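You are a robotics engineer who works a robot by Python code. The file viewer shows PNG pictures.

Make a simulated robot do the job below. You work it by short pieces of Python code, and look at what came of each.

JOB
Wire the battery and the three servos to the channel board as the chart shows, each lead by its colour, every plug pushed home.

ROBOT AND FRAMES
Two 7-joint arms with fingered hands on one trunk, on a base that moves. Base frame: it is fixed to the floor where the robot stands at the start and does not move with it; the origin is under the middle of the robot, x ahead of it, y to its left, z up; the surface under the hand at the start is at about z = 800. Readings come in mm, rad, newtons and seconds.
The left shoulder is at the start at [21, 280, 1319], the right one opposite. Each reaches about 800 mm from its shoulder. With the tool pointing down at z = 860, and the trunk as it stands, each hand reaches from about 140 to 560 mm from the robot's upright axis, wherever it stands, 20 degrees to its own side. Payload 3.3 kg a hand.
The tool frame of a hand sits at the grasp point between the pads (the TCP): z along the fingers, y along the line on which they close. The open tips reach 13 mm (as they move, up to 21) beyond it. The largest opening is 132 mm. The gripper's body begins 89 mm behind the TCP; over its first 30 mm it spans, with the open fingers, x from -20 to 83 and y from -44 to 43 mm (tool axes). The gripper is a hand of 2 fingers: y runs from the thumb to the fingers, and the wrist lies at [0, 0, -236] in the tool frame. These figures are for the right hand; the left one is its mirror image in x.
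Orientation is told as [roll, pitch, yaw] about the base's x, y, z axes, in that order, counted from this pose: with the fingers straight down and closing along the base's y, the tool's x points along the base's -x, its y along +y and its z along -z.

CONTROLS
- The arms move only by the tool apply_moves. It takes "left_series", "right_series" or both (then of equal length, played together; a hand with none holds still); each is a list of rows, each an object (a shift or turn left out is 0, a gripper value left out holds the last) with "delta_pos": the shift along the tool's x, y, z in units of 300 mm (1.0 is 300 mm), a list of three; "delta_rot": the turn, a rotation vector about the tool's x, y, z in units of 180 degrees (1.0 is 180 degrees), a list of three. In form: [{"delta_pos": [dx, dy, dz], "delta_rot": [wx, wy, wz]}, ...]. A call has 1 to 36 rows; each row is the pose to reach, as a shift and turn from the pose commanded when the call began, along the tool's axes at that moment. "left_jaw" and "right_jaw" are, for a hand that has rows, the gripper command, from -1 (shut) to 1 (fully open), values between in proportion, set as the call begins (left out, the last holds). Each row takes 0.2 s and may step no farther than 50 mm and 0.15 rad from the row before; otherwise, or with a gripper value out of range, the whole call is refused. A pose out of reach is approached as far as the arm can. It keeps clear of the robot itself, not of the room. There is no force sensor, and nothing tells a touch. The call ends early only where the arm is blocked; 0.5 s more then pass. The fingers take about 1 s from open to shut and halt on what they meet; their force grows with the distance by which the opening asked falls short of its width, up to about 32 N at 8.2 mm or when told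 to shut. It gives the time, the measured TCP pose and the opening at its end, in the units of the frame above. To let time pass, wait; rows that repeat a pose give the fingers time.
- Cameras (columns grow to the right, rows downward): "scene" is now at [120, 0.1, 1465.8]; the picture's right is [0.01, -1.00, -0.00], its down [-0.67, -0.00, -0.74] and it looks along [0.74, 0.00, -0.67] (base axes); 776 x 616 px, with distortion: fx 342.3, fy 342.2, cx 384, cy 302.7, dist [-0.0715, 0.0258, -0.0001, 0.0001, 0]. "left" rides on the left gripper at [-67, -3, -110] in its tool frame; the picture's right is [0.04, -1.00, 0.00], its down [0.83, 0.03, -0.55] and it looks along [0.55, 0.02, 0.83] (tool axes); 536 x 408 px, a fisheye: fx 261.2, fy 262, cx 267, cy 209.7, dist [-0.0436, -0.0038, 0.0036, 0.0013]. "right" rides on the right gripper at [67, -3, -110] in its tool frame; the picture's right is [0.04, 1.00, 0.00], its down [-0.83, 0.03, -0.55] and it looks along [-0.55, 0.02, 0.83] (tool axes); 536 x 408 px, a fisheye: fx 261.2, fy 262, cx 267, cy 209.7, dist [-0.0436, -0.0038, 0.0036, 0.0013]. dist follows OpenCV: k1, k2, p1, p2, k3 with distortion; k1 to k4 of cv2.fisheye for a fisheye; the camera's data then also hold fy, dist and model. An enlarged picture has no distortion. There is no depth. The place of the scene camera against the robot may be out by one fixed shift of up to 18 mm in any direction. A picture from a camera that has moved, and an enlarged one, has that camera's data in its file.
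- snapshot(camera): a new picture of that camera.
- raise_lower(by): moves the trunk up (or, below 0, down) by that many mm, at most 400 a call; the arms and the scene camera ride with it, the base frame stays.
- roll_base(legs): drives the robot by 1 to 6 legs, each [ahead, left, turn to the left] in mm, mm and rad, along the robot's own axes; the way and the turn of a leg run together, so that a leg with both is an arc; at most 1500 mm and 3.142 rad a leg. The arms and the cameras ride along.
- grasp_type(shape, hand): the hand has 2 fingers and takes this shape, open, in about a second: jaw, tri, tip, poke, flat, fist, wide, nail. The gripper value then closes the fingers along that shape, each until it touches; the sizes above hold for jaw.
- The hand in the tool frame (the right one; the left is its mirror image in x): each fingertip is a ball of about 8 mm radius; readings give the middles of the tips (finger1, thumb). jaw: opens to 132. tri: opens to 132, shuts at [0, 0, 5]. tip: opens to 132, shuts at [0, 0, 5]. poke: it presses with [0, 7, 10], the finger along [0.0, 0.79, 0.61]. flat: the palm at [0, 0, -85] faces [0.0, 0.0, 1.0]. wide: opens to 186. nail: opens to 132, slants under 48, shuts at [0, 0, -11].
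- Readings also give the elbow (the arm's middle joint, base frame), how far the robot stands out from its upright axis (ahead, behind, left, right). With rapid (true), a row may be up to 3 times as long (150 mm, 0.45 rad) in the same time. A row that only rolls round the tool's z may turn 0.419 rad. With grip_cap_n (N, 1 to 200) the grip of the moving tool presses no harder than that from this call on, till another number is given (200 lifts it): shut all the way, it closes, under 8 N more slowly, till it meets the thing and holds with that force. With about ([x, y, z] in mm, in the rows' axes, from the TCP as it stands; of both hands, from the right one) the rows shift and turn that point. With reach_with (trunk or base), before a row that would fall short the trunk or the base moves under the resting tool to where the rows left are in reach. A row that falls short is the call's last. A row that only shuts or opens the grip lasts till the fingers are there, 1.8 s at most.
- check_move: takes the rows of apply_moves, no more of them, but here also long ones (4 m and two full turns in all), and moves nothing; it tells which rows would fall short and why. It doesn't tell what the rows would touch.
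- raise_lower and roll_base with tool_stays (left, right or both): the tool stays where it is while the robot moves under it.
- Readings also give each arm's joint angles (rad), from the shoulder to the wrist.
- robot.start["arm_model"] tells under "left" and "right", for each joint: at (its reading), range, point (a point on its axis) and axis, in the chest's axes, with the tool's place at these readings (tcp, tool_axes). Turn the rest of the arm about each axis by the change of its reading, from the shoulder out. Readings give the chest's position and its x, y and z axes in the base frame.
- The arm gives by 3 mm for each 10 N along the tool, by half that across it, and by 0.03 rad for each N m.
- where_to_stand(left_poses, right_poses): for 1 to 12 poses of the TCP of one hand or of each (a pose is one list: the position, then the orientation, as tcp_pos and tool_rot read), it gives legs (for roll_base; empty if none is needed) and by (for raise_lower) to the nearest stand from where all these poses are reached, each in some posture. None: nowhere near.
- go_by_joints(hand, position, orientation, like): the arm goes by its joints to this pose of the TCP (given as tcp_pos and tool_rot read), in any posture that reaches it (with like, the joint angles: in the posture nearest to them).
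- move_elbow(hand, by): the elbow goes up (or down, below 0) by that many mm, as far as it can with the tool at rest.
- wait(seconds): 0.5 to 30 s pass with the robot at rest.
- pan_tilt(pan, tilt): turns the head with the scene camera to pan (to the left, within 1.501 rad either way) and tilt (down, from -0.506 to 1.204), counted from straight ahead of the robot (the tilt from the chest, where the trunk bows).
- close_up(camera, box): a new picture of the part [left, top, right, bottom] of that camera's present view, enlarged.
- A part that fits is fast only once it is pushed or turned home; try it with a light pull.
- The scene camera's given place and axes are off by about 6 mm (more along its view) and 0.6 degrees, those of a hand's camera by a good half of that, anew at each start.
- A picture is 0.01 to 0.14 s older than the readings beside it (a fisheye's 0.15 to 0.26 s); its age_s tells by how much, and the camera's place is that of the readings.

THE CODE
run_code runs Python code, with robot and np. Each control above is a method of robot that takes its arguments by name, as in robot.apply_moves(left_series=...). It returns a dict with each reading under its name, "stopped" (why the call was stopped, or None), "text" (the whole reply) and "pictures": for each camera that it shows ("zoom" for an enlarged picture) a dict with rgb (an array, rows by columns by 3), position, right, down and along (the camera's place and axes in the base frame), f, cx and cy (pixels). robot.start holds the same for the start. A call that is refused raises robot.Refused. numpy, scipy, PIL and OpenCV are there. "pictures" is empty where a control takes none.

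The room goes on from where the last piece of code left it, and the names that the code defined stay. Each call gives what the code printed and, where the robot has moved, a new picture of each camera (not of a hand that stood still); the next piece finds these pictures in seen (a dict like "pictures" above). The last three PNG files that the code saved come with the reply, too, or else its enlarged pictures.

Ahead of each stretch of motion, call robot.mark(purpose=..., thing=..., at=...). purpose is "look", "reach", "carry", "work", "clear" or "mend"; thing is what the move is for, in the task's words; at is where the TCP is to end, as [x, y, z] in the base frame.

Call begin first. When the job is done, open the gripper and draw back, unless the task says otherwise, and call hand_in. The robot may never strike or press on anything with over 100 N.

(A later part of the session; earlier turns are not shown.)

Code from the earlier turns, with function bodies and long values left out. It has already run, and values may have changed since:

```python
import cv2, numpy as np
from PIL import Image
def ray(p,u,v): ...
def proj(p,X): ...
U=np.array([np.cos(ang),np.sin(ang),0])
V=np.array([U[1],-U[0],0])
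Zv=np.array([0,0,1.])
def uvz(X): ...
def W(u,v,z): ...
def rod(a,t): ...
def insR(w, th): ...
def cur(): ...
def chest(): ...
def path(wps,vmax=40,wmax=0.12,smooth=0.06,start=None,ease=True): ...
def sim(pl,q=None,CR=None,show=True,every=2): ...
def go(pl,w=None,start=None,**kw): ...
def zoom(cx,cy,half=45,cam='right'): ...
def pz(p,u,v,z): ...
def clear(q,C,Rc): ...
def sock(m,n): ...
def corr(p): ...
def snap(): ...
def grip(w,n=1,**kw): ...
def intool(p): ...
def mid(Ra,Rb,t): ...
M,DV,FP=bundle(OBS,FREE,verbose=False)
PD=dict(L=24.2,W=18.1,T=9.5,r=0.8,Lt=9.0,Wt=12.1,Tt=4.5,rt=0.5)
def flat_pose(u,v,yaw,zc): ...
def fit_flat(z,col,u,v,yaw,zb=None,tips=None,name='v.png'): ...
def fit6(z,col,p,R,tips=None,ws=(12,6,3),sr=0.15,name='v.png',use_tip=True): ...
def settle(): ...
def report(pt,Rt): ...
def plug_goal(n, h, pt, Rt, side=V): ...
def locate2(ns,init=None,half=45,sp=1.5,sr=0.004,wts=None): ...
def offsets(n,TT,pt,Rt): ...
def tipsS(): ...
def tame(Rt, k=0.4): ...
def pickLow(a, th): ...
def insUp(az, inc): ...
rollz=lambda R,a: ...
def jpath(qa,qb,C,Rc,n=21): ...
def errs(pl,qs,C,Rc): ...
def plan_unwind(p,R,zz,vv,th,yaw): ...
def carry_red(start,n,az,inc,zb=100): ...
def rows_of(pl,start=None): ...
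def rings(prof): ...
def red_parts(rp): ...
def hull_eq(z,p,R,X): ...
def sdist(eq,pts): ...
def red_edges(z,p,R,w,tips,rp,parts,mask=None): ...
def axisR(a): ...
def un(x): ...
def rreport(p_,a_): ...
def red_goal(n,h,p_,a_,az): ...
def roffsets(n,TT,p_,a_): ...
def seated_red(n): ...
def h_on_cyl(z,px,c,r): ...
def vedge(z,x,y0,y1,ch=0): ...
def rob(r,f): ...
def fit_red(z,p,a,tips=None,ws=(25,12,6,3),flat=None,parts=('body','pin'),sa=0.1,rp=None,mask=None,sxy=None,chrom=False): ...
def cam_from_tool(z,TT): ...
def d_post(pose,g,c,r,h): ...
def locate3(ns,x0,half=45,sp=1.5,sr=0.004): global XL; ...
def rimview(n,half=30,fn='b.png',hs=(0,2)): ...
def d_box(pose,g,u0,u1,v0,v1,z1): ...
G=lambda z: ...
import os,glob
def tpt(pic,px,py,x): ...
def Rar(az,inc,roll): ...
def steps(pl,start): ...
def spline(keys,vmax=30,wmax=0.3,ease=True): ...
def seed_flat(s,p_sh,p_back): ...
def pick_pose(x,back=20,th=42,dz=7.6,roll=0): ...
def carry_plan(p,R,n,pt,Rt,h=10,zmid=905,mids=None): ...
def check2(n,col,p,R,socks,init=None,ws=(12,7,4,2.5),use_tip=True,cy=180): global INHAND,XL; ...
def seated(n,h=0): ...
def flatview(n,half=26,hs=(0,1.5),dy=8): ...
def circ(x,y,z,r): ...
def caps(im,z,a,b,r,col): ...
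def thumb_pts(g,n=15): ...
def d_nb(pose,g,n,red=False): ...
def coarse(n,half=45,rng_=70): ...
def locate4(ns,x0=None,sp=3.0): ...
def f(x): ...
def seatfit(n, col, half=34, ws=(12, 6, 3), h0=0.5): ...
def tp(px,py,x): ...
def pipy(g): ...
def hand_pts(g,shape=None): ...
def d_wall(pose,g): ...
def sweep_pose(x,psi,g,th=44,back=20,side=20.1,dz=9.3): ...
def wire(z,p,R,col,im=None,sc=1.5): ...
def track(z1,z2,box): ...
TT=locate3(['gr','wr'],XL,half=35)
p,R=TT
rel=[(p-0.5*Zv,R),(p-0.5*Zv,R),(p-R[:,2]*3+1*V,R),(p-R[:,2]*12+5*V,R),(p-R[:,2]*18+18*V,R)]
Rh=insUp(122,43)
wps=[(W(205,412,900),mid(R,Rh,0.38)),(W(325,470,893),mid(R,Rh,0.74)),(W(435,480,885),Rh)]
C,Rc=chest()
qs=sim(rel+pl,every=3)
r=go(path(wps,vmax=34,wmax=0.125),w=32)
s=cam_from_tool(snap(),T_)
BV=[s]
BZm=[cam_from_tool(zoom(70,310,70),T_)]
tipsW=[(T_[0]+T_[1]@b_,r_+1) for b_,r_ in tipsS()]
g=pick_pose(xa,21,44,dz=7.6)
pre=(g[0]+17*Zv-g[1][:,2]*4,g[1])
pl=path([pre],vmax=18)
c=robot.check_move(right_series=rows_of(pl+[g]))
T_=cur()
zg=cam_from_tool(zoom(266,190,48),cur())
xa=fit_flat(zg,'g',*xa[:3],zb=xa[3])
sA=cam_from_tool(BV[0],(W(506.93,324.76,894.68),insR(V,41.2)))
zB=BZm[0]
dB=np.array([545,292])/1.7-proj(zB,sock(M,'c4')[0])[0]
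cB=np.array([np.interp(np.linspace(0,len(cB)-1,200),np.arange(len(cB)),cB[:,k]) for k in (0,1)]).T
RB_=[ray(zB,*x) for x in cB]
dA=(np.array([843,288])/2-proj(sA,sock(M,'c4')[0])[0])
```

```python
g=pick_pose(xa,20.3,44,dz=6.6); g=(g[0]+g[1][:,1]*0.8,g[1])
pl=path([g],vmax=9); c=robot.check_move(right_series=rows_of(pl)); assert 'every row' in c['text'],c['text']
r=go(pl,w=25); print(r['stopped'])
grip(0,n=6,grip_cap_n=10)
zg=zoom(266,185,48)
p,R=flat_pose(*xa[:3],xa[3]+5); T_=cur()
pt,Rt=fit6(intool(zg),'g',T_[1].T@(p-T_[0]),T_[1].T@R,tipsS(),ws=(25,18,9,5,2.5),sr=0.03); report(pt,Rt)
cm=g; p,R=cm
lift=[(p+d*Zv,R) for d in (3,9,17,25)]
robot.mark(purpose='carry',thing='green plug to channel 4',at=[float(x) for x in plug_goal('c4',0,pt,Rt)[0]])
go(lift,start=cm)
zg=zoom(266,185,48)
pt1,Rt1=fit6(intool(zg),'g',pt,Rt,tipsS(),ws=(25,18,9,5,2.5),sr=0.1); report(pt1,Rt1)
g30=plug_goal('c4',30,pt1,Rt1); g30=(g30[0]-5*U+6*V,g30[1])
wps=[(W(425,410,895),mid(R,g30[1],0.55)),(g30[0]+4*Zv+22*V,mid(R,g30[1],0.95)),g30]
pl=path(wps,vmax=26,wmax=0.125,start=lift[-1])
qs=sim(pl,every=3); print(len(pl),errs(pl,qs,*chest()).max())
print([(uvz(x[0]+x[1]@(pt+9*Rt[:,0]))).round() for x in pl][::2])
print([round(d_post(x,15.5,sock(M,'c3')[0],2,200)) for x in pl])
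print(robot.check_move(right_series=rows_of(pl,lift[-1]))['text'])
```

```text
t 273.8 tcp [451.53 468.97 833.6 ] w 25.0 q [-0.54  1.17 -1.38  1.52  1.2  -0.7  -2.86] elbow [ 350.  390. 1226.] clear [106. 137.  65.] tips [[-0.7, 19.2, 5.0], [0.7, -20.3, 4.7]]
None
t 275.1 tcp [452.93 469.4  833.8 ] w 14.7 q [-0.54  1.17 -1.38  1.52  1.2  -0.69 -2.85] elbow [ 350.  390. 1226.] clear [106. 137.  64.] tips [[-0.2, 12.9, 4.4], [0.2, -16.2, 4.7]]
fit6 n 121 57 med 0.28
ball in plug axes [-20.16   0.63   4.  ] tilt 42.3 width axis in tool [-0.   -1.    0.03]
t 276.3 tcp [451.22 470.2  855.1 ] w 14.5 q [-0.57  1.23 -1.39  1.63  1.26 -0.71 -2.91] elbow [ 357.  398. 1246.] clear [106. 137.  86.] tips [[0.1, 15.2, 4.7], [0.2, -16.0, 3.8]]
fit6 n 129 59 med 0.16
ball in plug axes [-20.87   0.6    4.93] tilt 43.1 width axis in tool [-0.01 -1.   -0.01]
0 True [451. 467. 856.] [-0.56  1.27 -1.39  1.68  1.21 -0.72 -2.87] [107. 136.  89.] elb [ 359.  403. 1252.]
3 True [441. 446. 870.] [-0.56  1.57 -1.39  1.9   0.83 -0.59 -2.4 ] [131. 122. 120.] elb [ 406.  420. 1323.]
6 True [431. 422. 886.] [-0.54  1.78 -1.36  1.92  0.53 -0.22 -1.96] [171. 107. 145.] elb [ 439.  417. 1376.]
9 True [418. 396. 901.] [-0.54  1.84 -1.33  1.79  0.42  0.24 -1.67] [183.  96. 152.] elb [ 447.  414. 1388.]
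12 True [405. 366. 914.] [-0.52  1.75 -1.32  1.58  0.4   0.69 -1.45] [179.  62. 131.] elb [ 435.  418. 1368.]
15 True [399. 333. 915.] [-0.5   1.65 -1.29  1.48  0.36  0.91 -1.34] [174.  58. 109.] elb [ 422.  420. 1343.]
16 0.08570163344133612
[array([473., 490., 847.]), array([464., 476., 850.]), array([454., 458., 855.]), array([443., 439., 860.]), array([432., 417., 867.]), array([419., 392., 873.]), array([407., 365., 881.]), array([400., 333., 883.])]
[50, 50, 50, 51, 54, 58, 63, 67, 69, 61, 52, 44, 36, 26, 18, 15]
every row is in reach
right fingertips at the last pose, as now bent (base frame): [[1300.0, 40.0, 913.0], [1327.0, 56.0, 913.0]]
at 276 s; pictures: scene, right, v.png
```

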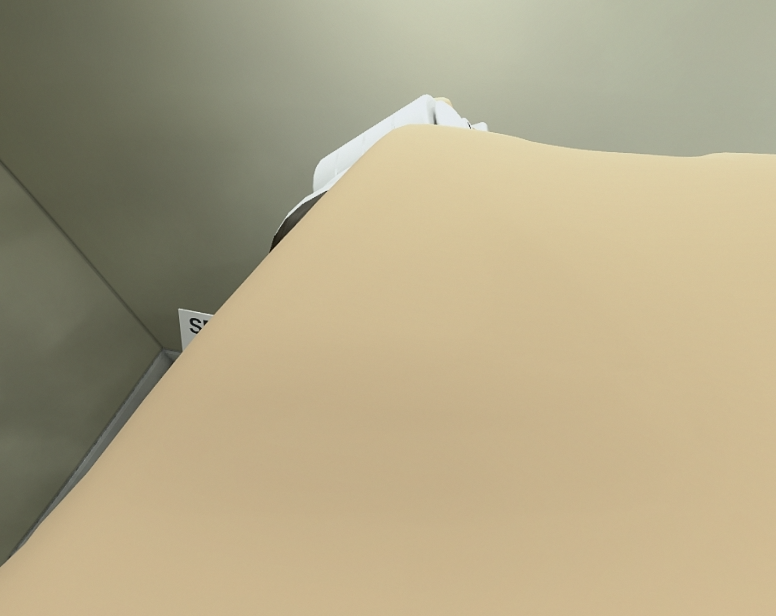

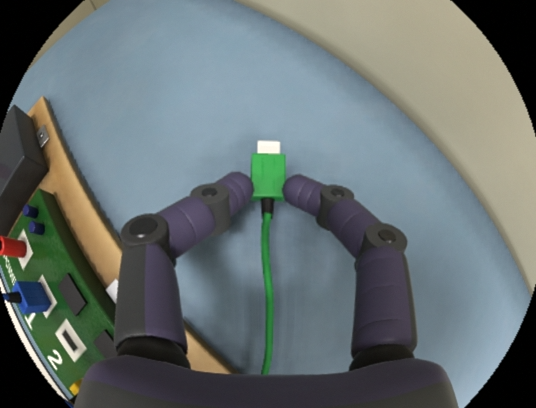

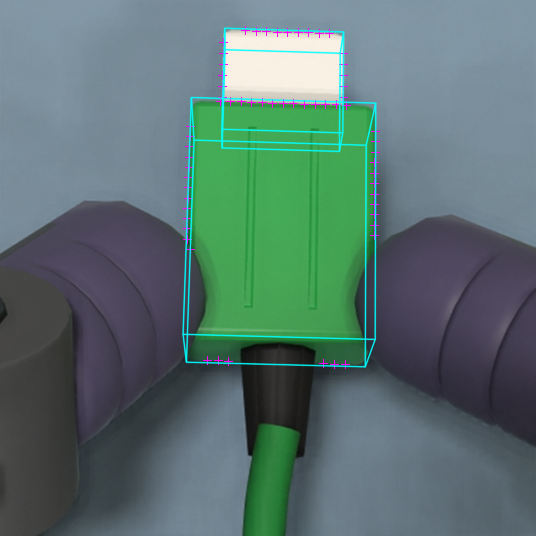

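```python
pt,Rt=pt1,Rt1
r=go(pl,start=lift[-1]); print(r['stopped']); settle()
Image.fromarray(snap()['rgb']).resize((1072,816)).save('f.png')
zg=zoom(266,180,48)
pt1,Rt1=fit6(intool(zg),'g',pt,Rt,tipsS(),ws=(25,18,9,5,2.5),sr=0.1); report(pt1,Rt1)
INHAND=(pt1,Rt1)
TT=locate2(['c2','c4'],init=['c2']); XL=list(DV.values())[-1].copy(); offsets('c4',TT,pt1,Rt1)
os.remove('s.png'); zc4=corr(zoom(250,135,80)); Image.fromarray(cv2.resize(G(zc4),None,fx=2,fy=2,interpolation=cv2.INTER_CUBIC)).save('b.png')
```

```text
t 279.9 tcp [399.67 333.82 916.6 ] w 13.4 q [-0.51  1.65 -1.31  1.48  0.41  0.91 -1.33] elbow [ 423.  420. 1343.] clear [174.  56. 110.] tips [[-0.1, 13.7, 4.6], [0.4, -16.3, 5.3]]
None
fit6 n 129 61 med 0.15
ball in plug axes [-20.64   1.19   4.92] tilt 47.5 width axis in tool [-0.01 -1.   -0.  ]
cam corr [-2.45 -2.28  2.42] mrad [ 2.01  0.21 -0.39] rms px 0.1
true tcp [398.21 332.06 916.63] read [399.79 334.02 916.7 ]
cam corr [-2.6  -2.62  2.08] mrad [ 2.89 -0.44 -2.01] n [184, 198] med 0.24 true tcp [398.29 331.7  916.33] read [399.79 334.02 916.7 ]
tip offset u,v,z [-5.6   6.26 30.56] lean deg u,v [-0.07  4.06] yaw 0.0
at 280 s; pictures: scene, right, f.png, v.png, b.png
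```

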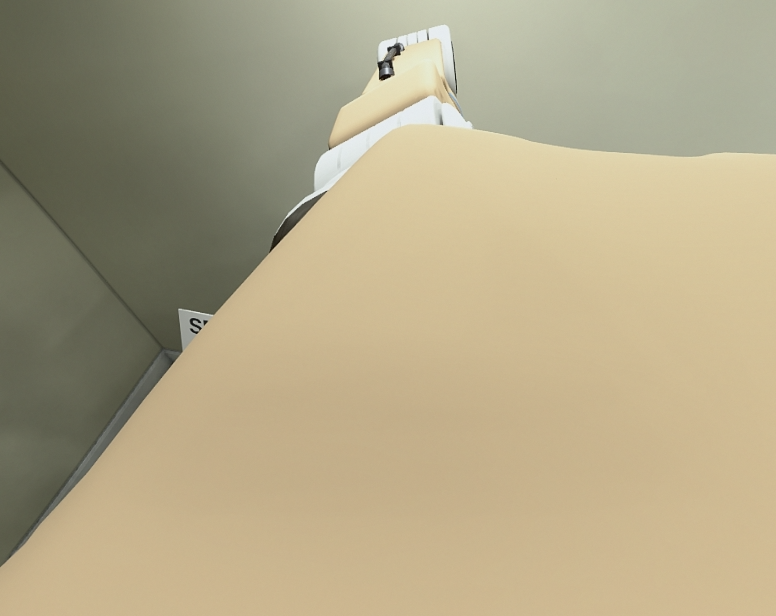

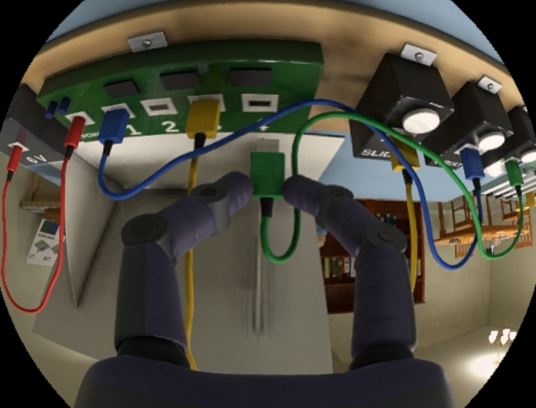

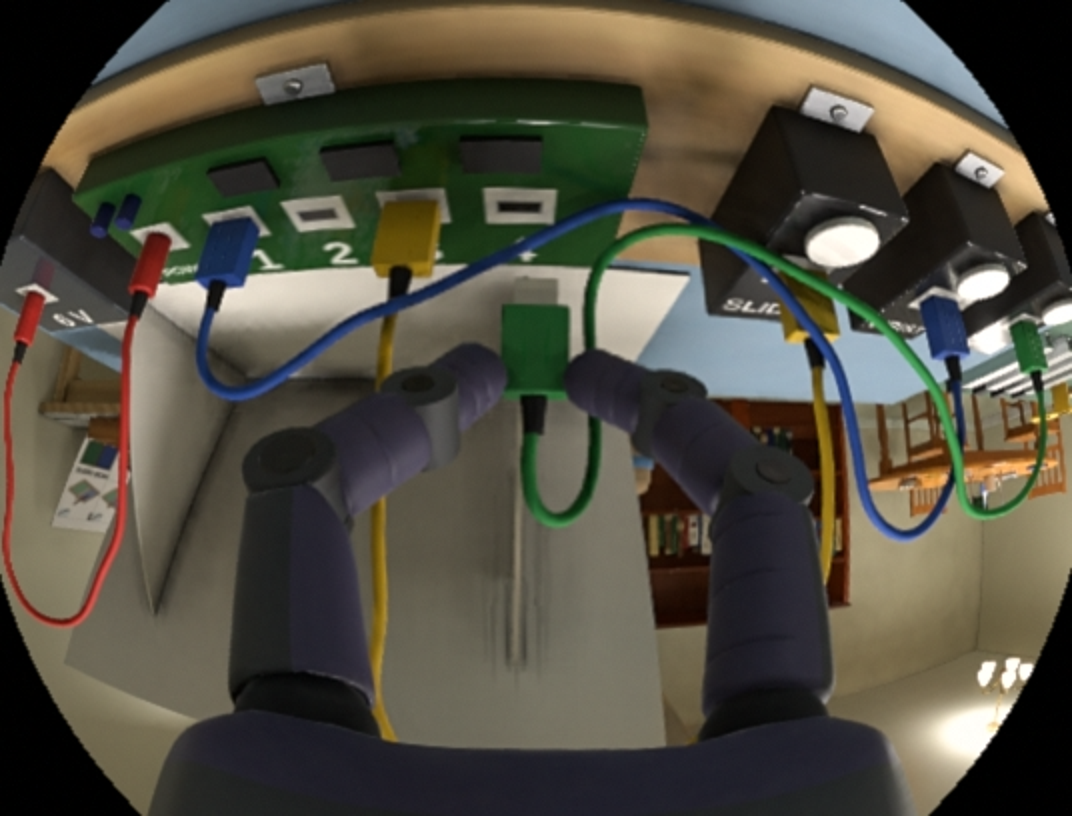

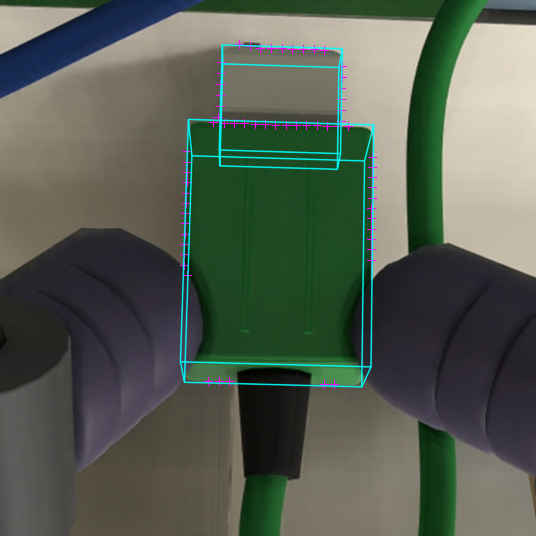

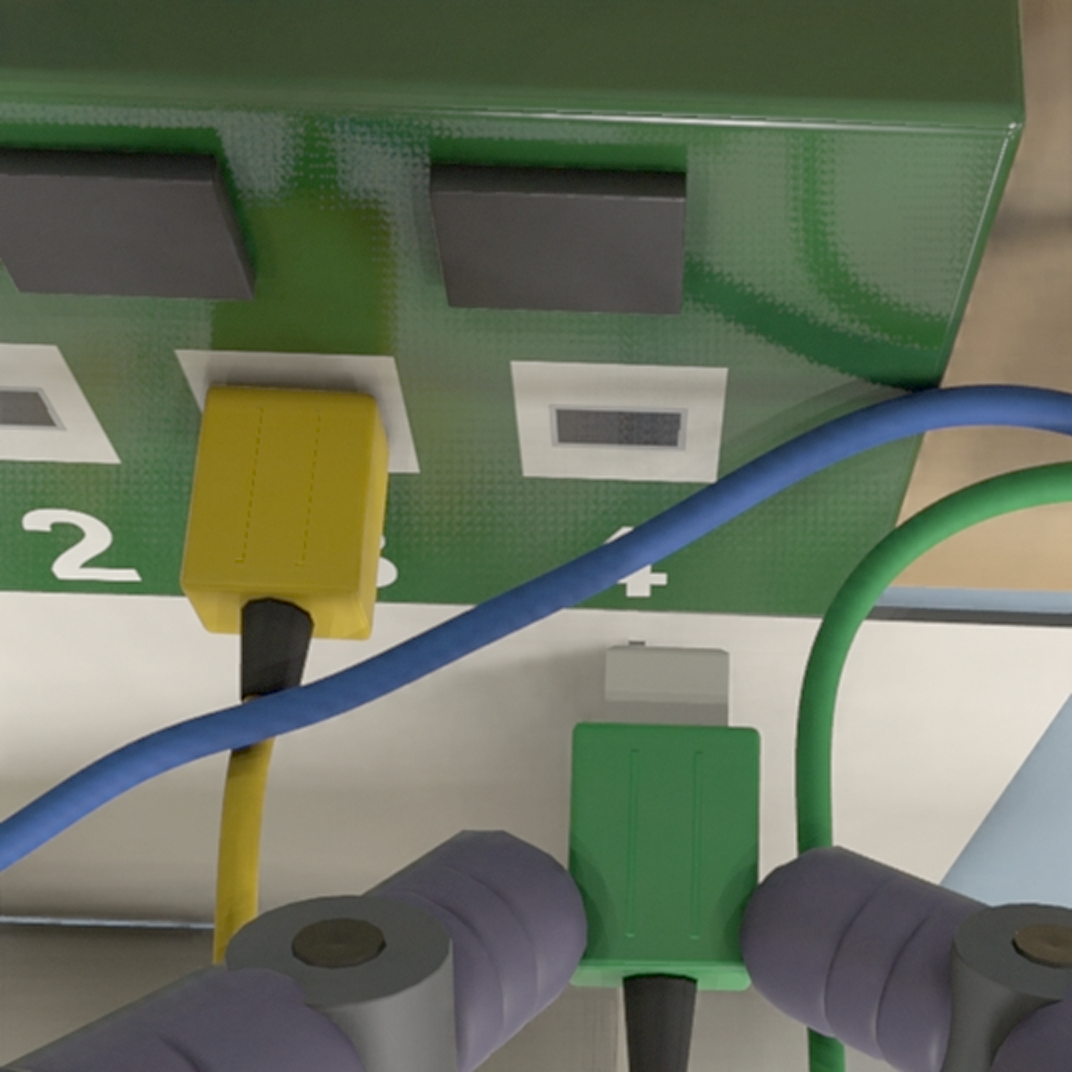

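```python
BL=[]
for px in [(30,830),(140,760),(260,718),(350,686),(430,650),(520,607),(610,563),(690,518),(760,478),(840,436),(920,409)]:
    o,d=ray(zc4,px[0]/2,px[1]/2); best=None
    for o2,d2 in RB_:
        A=np.c_[d,-d2]; t_=np.linalg.lstsq(A,o2-o,rcond=None)[0]; e=np.linalg.norm(A@t_-(o2-o))
        if best is None or e<best[0]: best=(e,o+d*t_[0])
    print(px,round(best[0],1),uvz(best[1]).round(),uvz(o+d*((W(0,326,0)-o)@V)/(d@V)).round())
    BL.append(o+d*((W(0,326,0)-o)@V)/(d@V))
print('touch',pz(zc4,930/2,407/2,854.2))
# green lead: depth from its width against the width at the plug
print(uvz(zc4['position']),zc4['f'])
```

```text
(30, 830) 0.0 [463. 317. 900.] [459. 326. 903.]
(140, 760) 0.1 [453. 316. 892.] [449. 326. 896.]
(260, 718) 0.1 [440. 319. 888.] [438. 326. 891.]
(350, 686) 0.2 [431. 319. 884.] [430. 326. 887.]
(430, 650) 0.2 [423. 322. 881.] [422. 326. 883.]
(520, 607) 0.2 [413. 326. 878.] [413. 326. 878.]
(610, 563) 0.2 [404. 331. 876.] [404. 326. 873.]
(690, 518) 2.2 [396. 329. 869.] [396. 326. 868.]
(760, 478) 9.4 [389. 323. 861.] [389. 326. 863.]
(840, 436) 18.2 [382. 333. 863.] [381. 326. 858.]
(920, 409) 25.3 [380. 360. 880.] [372. 326. 854.]
touch [371.44 326.42 854.2 ]
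[400.7  455.42 952.48] 710.7
at 280 s; pictures: none, as the robot has not moved
```

```python
pt,Rt=pt1,tame(Rt1,0.6)
def c4pose(h,du=0,dv=0,lean=0):
    p,R=plug_goal('c4',h,pt,Rt); tip=p+R@(pt+PD['Lt']*Rt[:,0])
    Q=rod(np.cross(Zv,-U),np.radians(lean))   # lean: top toward -u
    return tip+Q@(p-tip)+du*U+dv*V,Q@R
print(uvz(c4pose(0,lean=2)[0])-uvz(c4pose(0)[0]))
wps=[c4pose(27,-5,-8,1.5),c4pose(16,-4.5,-11,1.5),c4pose(4.5,-4,-11,1.5)]
pl=path(wps,vmax=7,wmax=0.04,start=TT,smooth=0.06)
print(len(pl),[d_nb(x,15.6,'c3') for x in pl[::2]]); c=robot.check_move(right_series=rows_of(pl,TT)); assert 'every row' in c['text'],c['text']
r=go(pl,w=0,start=TT,grip_cap_n=12); print(r['stopped']); settle()
zg=zoom(266,180,48)
pt1,Rt1=fit6(intool(zg),'g',pt,Rt,tipsS(),ws=(9,5,2.5),sr=0.02); report(pt1,Rt1); INHAND=(pt1,Rt1)
TT=locate2(['c2','c4'],init=['c2']); XL=list(DV.values())[-1].copy(); offsets('c4',TT,pt1,Rt1)
os.remove('s.png'); os.remove('v.png'); zc5=corr(zoom(255,165,80)); Image.fromarray(cv2.resize(G(zc5),None,fx=2,fy=2,interpolation=cv2.INTER_CUBIC)).save('b.png')
```

```text
[-1.15  0.   -0.02]
8 [[30.9, 25.4, 13.7], [28.2, 22.5, 7.9], [18.8, 15.4, 5.1], [10.8, 8.9, 4.6]]
t 282.5 tcp [399.81 320.2  888.8 ] w 13.1 q [-0.46  1.52 -1.26  1.35  0.32  0.98 -1.39] elbow [ 408.  419. 1310.] clear [167.  60.  74.] tips [[-0.1, 13.7, 4.6], [0.4, -16.3, 5.3]]
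None
fit6 n 111 51 med 0.18
ball in plug axes [-20.56   1.23   4.96] tilt 47.0 width axis in tool [ 0.   -1.   -0.01]
cam corr [-1.58 -2.47  3.75] mrad [ 2.49  0.34 -0.48] rms px 0.13
true tcp [398.7  316.39 889.29] read [399.81 320.2  888.8 ]
cam corr [-1.59 -2.59  3.85] mrad [ 1.47 -0.07 -1.04] n [206, 211] med 0.29 true tcp [398.75 316.3  889.26] read [399.81 320.2  888.8 ]
tip offset u,v,z [ -4.36 -11.64   4.12] lean deg u,v [ 1.34 -0.18] yaw 0.7
at 283 s; pictures: scene, right, b.png
```

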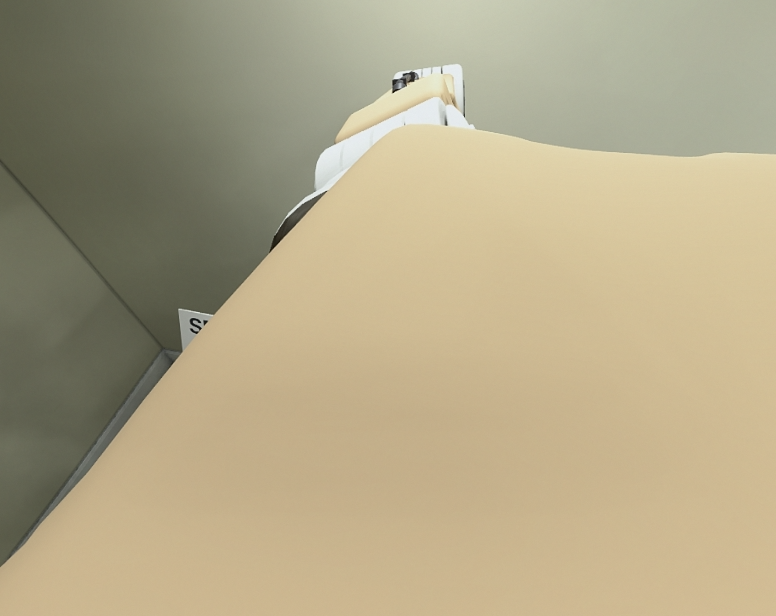

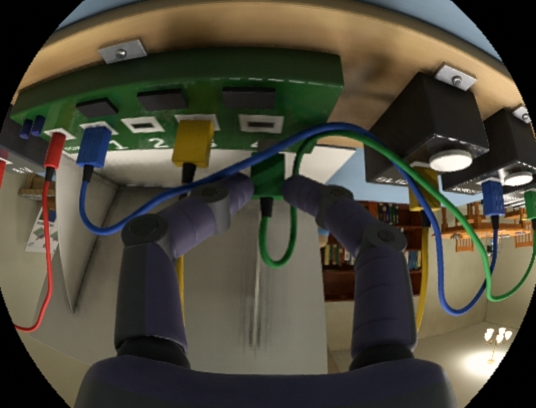

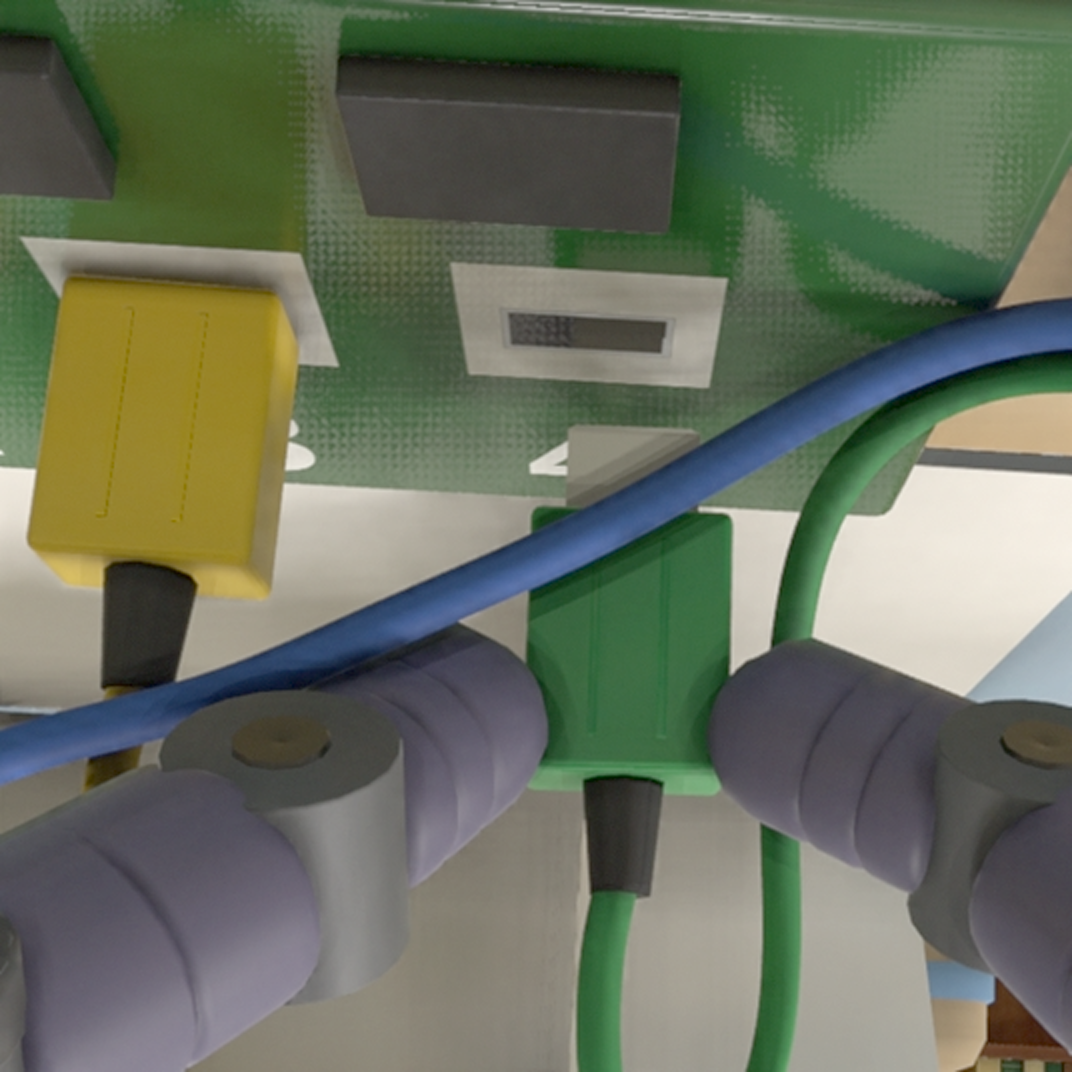

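```python
pt,Rt=pt1,tame(Rt1,0.6)
g=c4pose(2.4,-0.3,0.3,2.0)
print([(h,d_nb(c4pose(h,-0.3,0,2.0),15.6,'c3')) for h in (2.4,-4,-7,-9,-10.5)])
pl=path([g],vmax=4,start=TT)
r=go(pl,start=TT); settle()
zg=zoom(266,180,48)
pt1,Rt1=fit6(intool(zg),'g',pt,Rt,tipsS(),ws=(7,4,2.5),sr=0.02); report(pt1,Rt1); INHAND=(pt1,Rt1)
TT=locate2(['c2','c4'],init=['c2']); XL=list(DV.values())[-1].copy(); offsets('c4',TT,pt1,Rt1); offsets('c4',TT,pt,Rt)
os.remove('s.png'); os.remove('v.png'); zc6=zoom(255,165,64); Image.fromarray(wire(intool(zc6),pt1,Rt1,(255,0,255),sc=2)).save('b.png')
```

```text
[(2.4, [5.6, 7.6, 9.0]), (-4, [2.3, 7.3, 9.0]), (-7, [1.3, 7.3, 9.0]), (-9, [0.9, 7.3, 9.0]), (-10.5, [0.7, 7.3, 9.0])]
t 284.6 tcp [404.57 330.69 888.  ] w 13.1 q [-0.45  1.5  -1.26  1.29  0.3   1.02 -1.4 ] elbow [ 407.  418. 1304.] clear [165.  49.  73.] tips [[-0.1, 13.7, 4.6], [0.4, -16.3, 5.3]]
fit6 n 116 59 med 0.22
ball in plug axes [-20.56   1.22   5.1 ] tilt 46.2 width axis in tool [ 0.01 -1.   -0.01]
cam corr [-1.63 -2.9   2.57] mrad [ 1.79 -0.05 -0.52] rms px 0.05
true tcp [403.09 327.88 887.18] read [404.21 330.33 887.7 ]
cam corr [-1.77 -2.83  2.81] mrad [ 0.9  -0.46 -0.79] n [199, 109] med 0.26 true tcp [402.99 327.98 887.29] read [404.21 330.33 887.7 ]
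tip offset u,v,z [ 0.03 -0.46  2.21] lean deg u,v [ 1.61 -0.88] yaw 0.2
tip offset u,v,z [0.1  0.13 2.13] lean deg u,v [ 1.79 -0.01] yaw -0.0
at 285 s; pictures: scene, right, b.png
```

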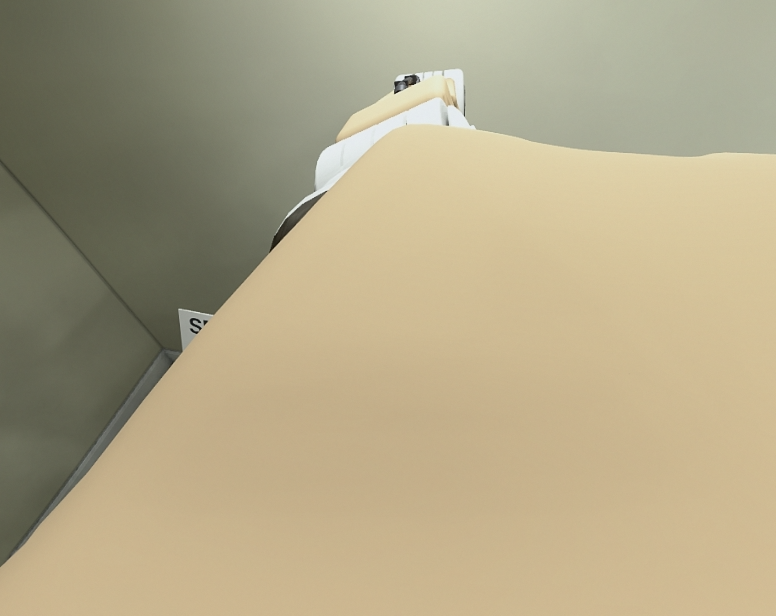

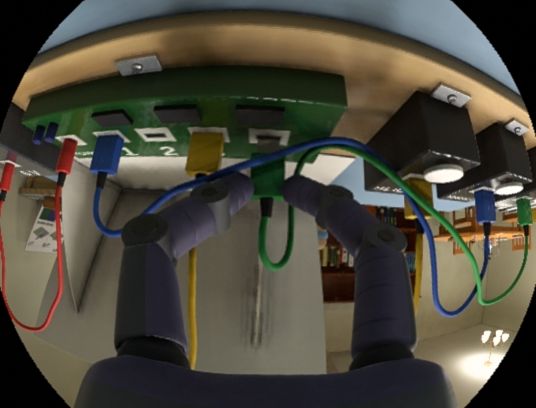

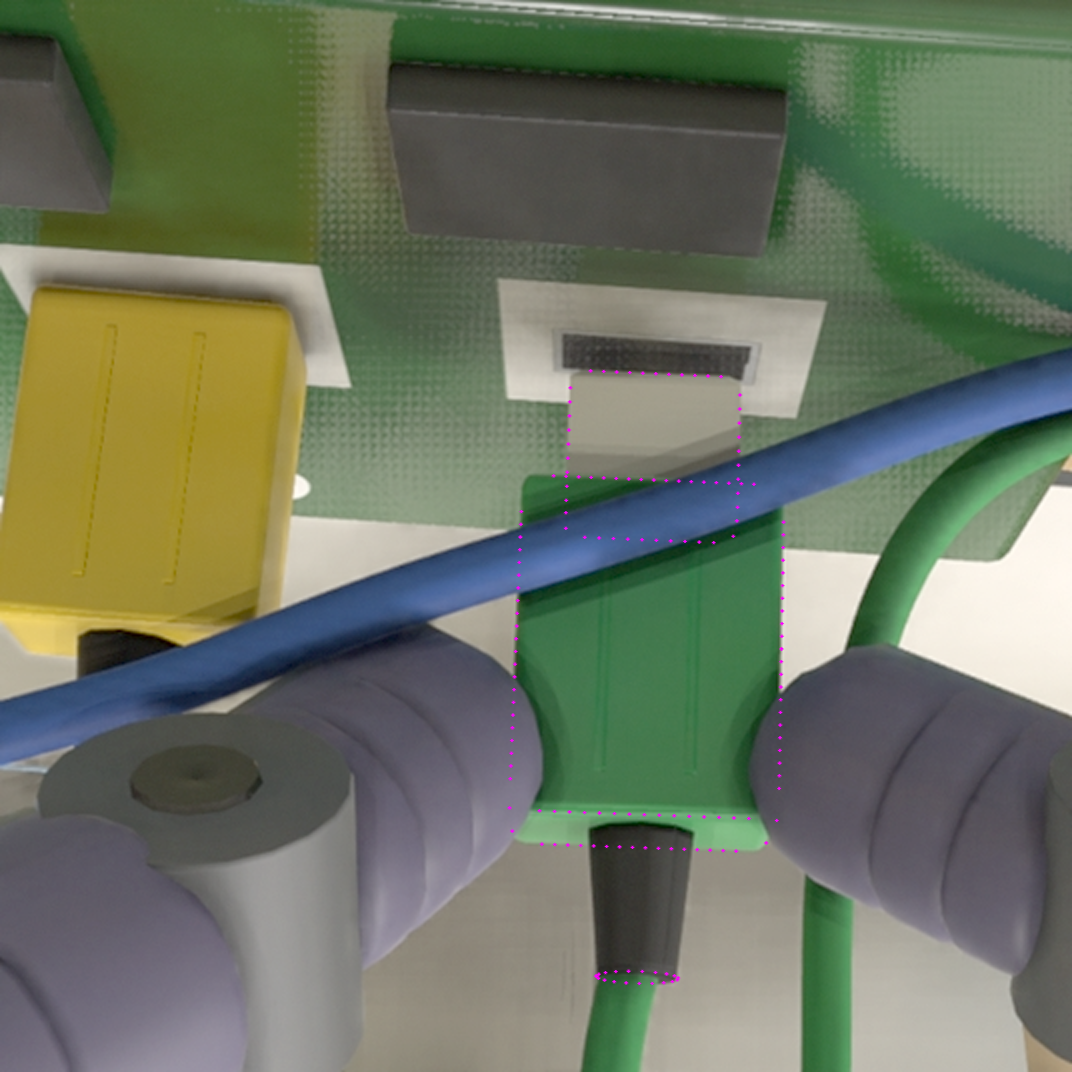

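```python
pt,Rt=pt1,Rt1
p,R=TT; p1=p-0.35*U
pl=[(p1-0.8*Zv,R),(p1-2.2*Zv,R),(p1-4.2*Zv-0.2*V,R),(p1-6.5*Zv-0.5*V,R),(p1-8.6*Zv-0.7*V,R)]
robot.mark(purpose='work',thing='push the green plug home in channel 4',at=[float(x) for x in p1-11*Zv])
go(pl,w=0,start=TT,grip_cap_n=14); settle()
zg=zoom(266,182,48)
pt1,Rt1=fit6(intool(zg),'g',pt-1.1*Rt[:,0],Rt,tipsS(),ws=(12,6,3),sr=0.02,use_tip=False); report(pt1,Rt1); INHAND=(pt1,Rt1)
TT=locate2(['c2','c4'],init=['c2']); XL=list(DV.values())[-1].copy(); offsets('c4',TT,pt1,Rt1); print(d_nb(TT,15.6,'c3'))
os.remove('s.png'); os.remove('v.png'); zc6=zoom(255,170,64); Image.fromarray(wire(intool(zc6),pt1,Rt1,(255,0,255),sc=2)).save('b.png')
```

```text
t 286.5 tcp [405.26 330.54 881.1 ] w 13.3 q [-0.43  1.48 -1.25  1.26  0.26  1.04 -1.42] elbow [ 405.  413. 1298.] clear [162.  48.  67.] tips [[-0.1, 13.7, 4.6], [0.3, -15.4, 5.2]]
fit6 n 105 0 med 0.2
ball in plug axes [-19.51   1.33   5.26] tilt 45.5 width axis in tool [ 0.01 -1.   -0.02]
cam corr [-2.69 -1.84  3.72] mrad [ 1.43 -0.37 -1.55] rms px 0.06
true tcp [403.35 328.29 880.58] read [405.26 330.54 880.9 ]
cam corr [-2.53 -1.64  3.94] mrad [ 0.34 -0.05 -0.12] n [202, 106] med 0.25 true tcp [403.3  328.52 880.71] read [405.26 330.54 880.9 ]
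tip offset u,v,z [ 0.    0.15 -2.75] lean deg u,v [ 2.18 -1.55] yaw 0.6
[1.5, 7.0, 8.7]
at 287 s; pictures: scene, right, b.png
```

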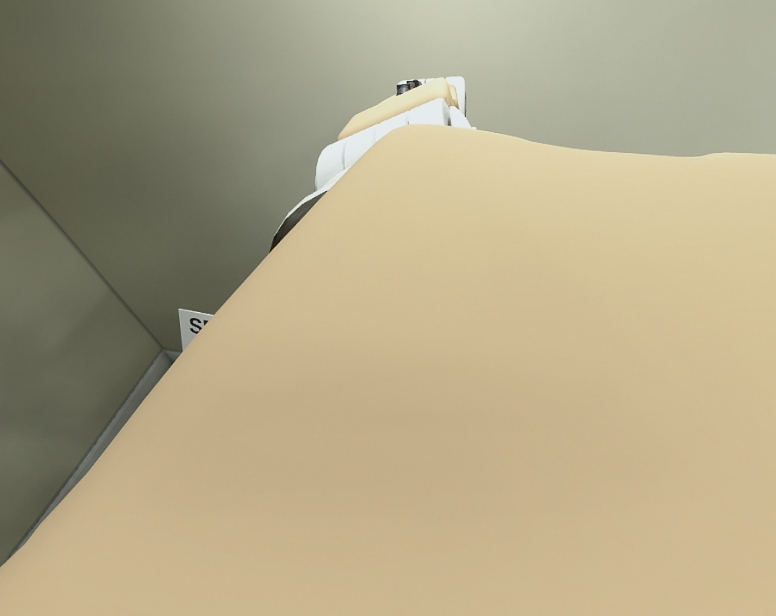

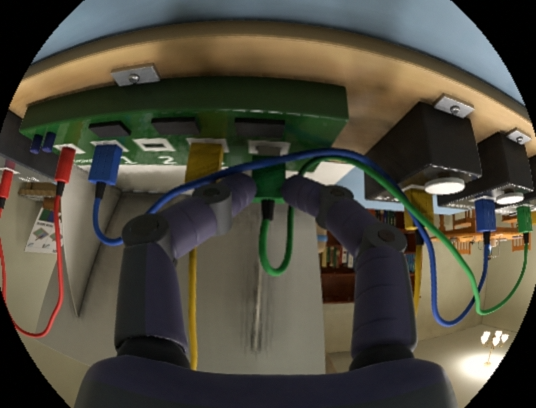

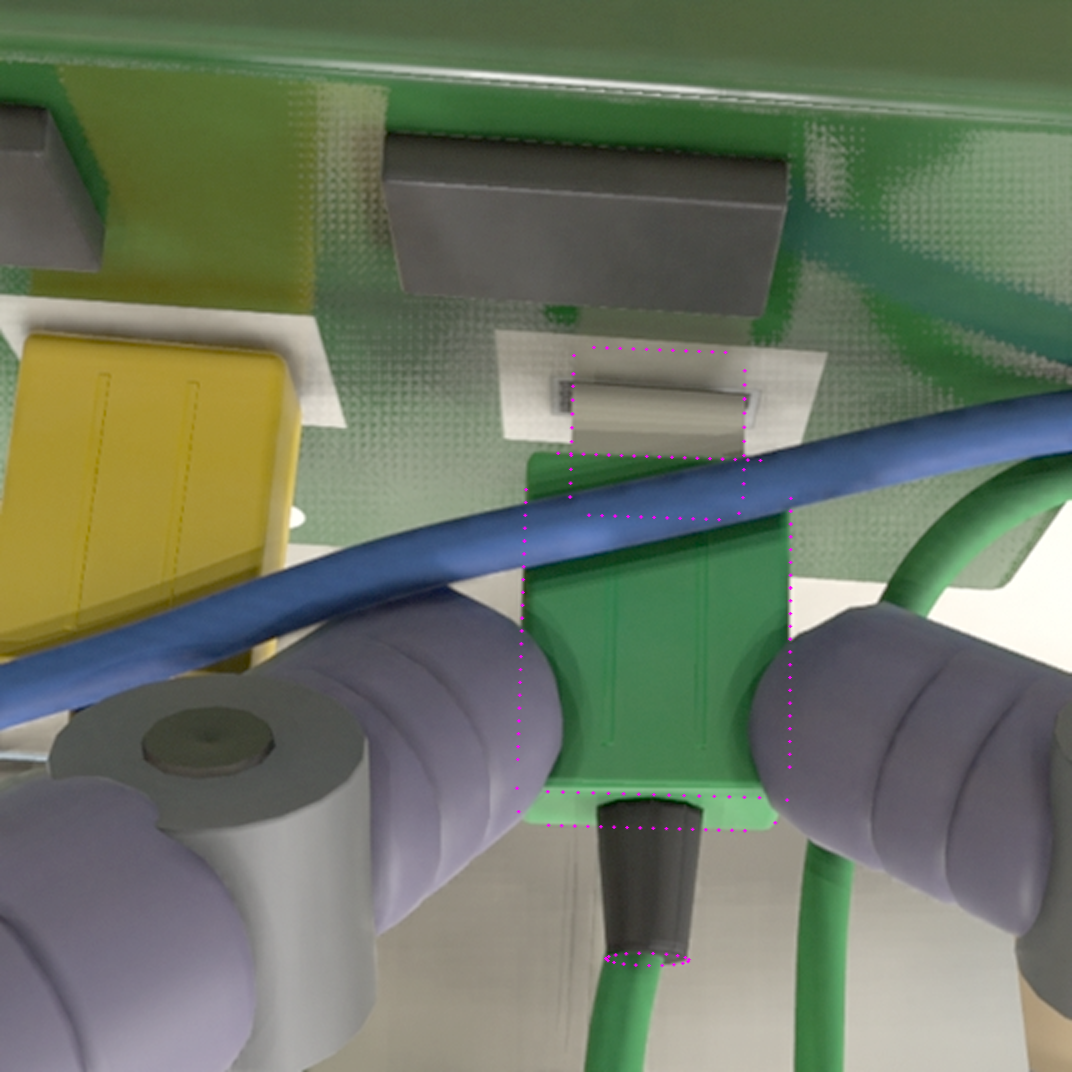

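```python
pt,Rt=pt1,Rt1
p,R=TT; p1=p-0.9*V+0.1*U
pl=[(p-0.5*V-1.8*Zv,R),(p1-4.2*Zv,R),(p1-6.5*Zv,R),(p1-8.7*Zv,R)]
r=go(pl,start=TT); print(r['stopped']); settle()
TT=locate2(['c2','c4'],init=['c2']); os.remove('s.png'); print(d_nb(TT,15.6,'c3'))
ia=seatfit('c4','g'); Image.fromarray(np.hstack([ia,cv2.resize(G(zoom(245,175,64)),(804,804))])).save('b.png')
```

```text
t 288.1 tcp [404.76 330.21 874.1 ] w 15.0 q [-0.41  1.45 -1.26  1.23  0.23  1.05 -1.44] elbow [ 404.  415. 1292.] clear [159.  49.  59.] tips [[-0.2, 14.2, 3.9], [1.0, -15.3, 3.8]]
None
cam corr [-2.65 -1.08  2.97] mrad [ 0.05  1.81 -0.46] rms px 0.06
true tcp [403.17 327.79 873.77] read [404.76 330.21 874.1 ]
cam corr [-2.63 -1.31  3.04] mrad [-0.43  1.1  -0.67] n [188, 45] med 0.25 true tcp [403.22 327.58 873.74] read [404.76 330.21 874.1 ]
[-0.1, 6.5, 8.2]
c4 shoulder u,v,h [-0.07 -0.01  0.36] lean deg [ 3.4 -0.  -1. ] n 135
at 289 s; pictures: scene, right, b.png
```

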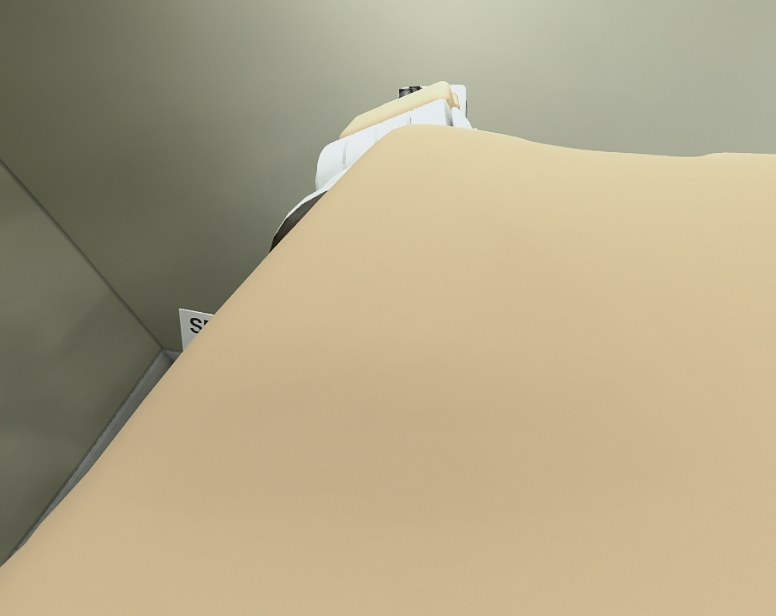

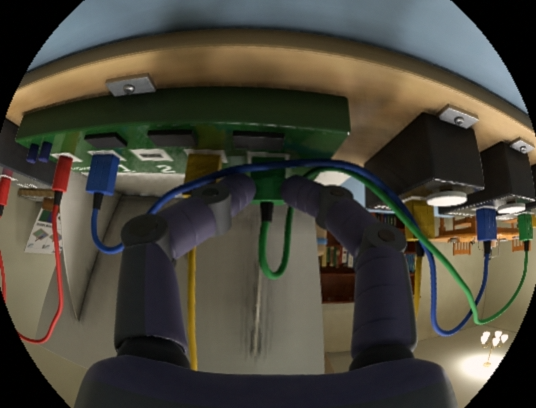

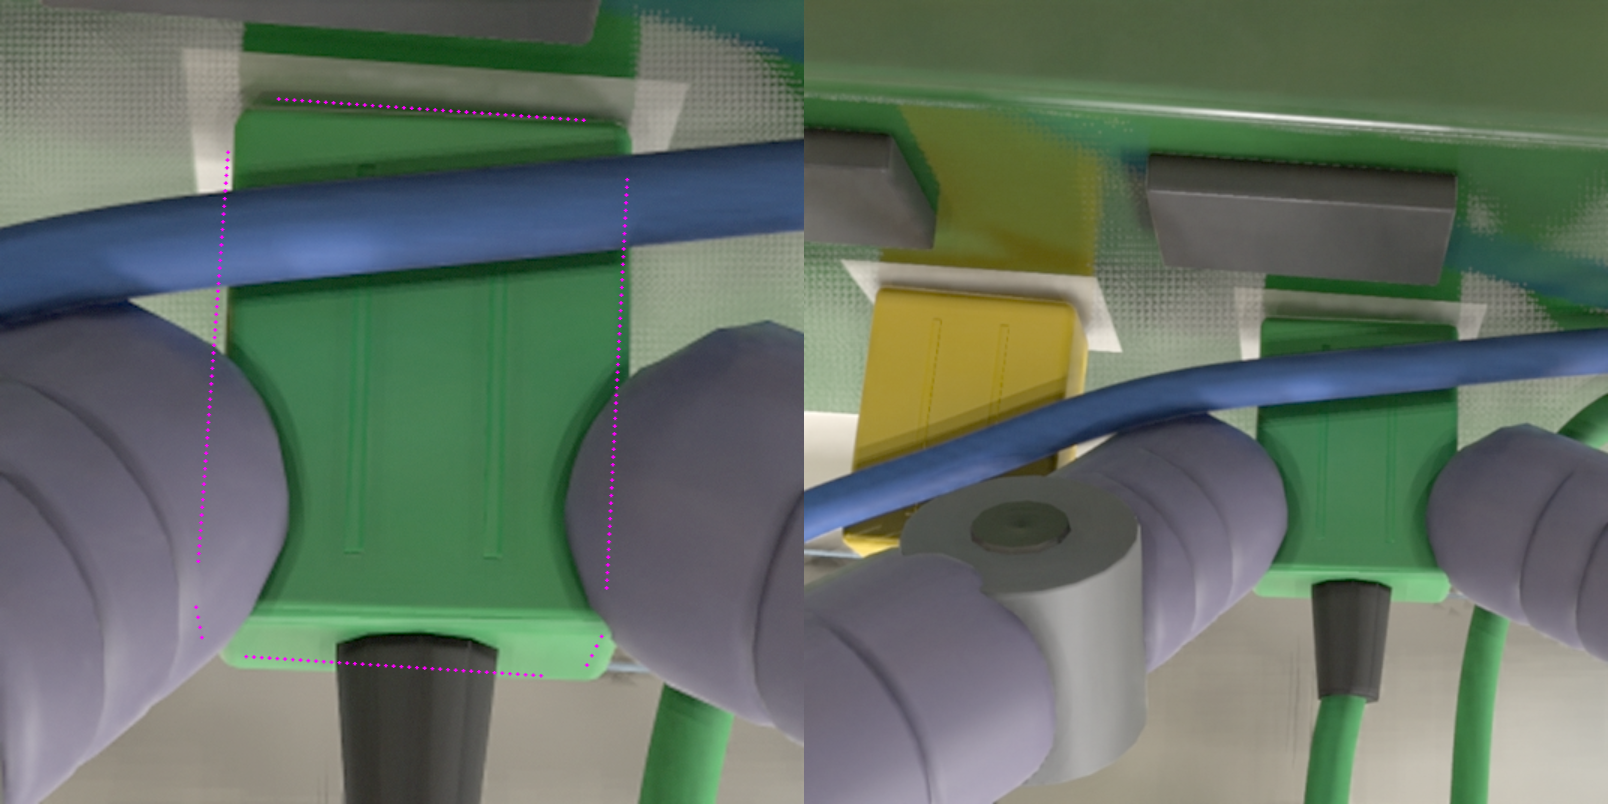

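```python
p,R=TT
go([(p+0.7*U-1.1*Zv-0.2*V,R)]*2,start=TT); settle()
TT=locate2(['c2','c4'],init=['c2']); os.remove('s.png'); print(d_nb(TT,15.6,'c3'))
ib=seatfit('c4','g'); Image.fromarray(np.hstack([ia,ib])).save('b.png')
```

```text
t 289.0 tcp [405.1  330.43 873.6 ] w 15.1 q [-0.4   1.44 -1.26  1.22  0.22  1.05 -1.45] elbow [ 402.  414. 1287.] clear [158.  49.  58.] tips [[0.3, 13.1, 3.8], [1.0, -15.3, 3.8]]
cam corr [-2.14 -1.57  2.43] mrad [ 1.95  0.36 -0.14] rms px 0.16
true tcp [403.61 327.99 873.31] read [405.24 330.4  873.6 ]
cam corr [-2.17 -1.73  2.63] mrad [ 0.35  0.06 -0.74] n [188, 43] med 0.24 true tcp [403.65 327.87 873.32] read [405.24 330.4  873.6 ]
[-0.3, 6.3, 8.0]
c4 shoulder u,v,h [-0.12  0.09  0.21] lean deg [ 1.2 -0.   0. ] n 129
at 290 s; pictures: scene, b.png
```

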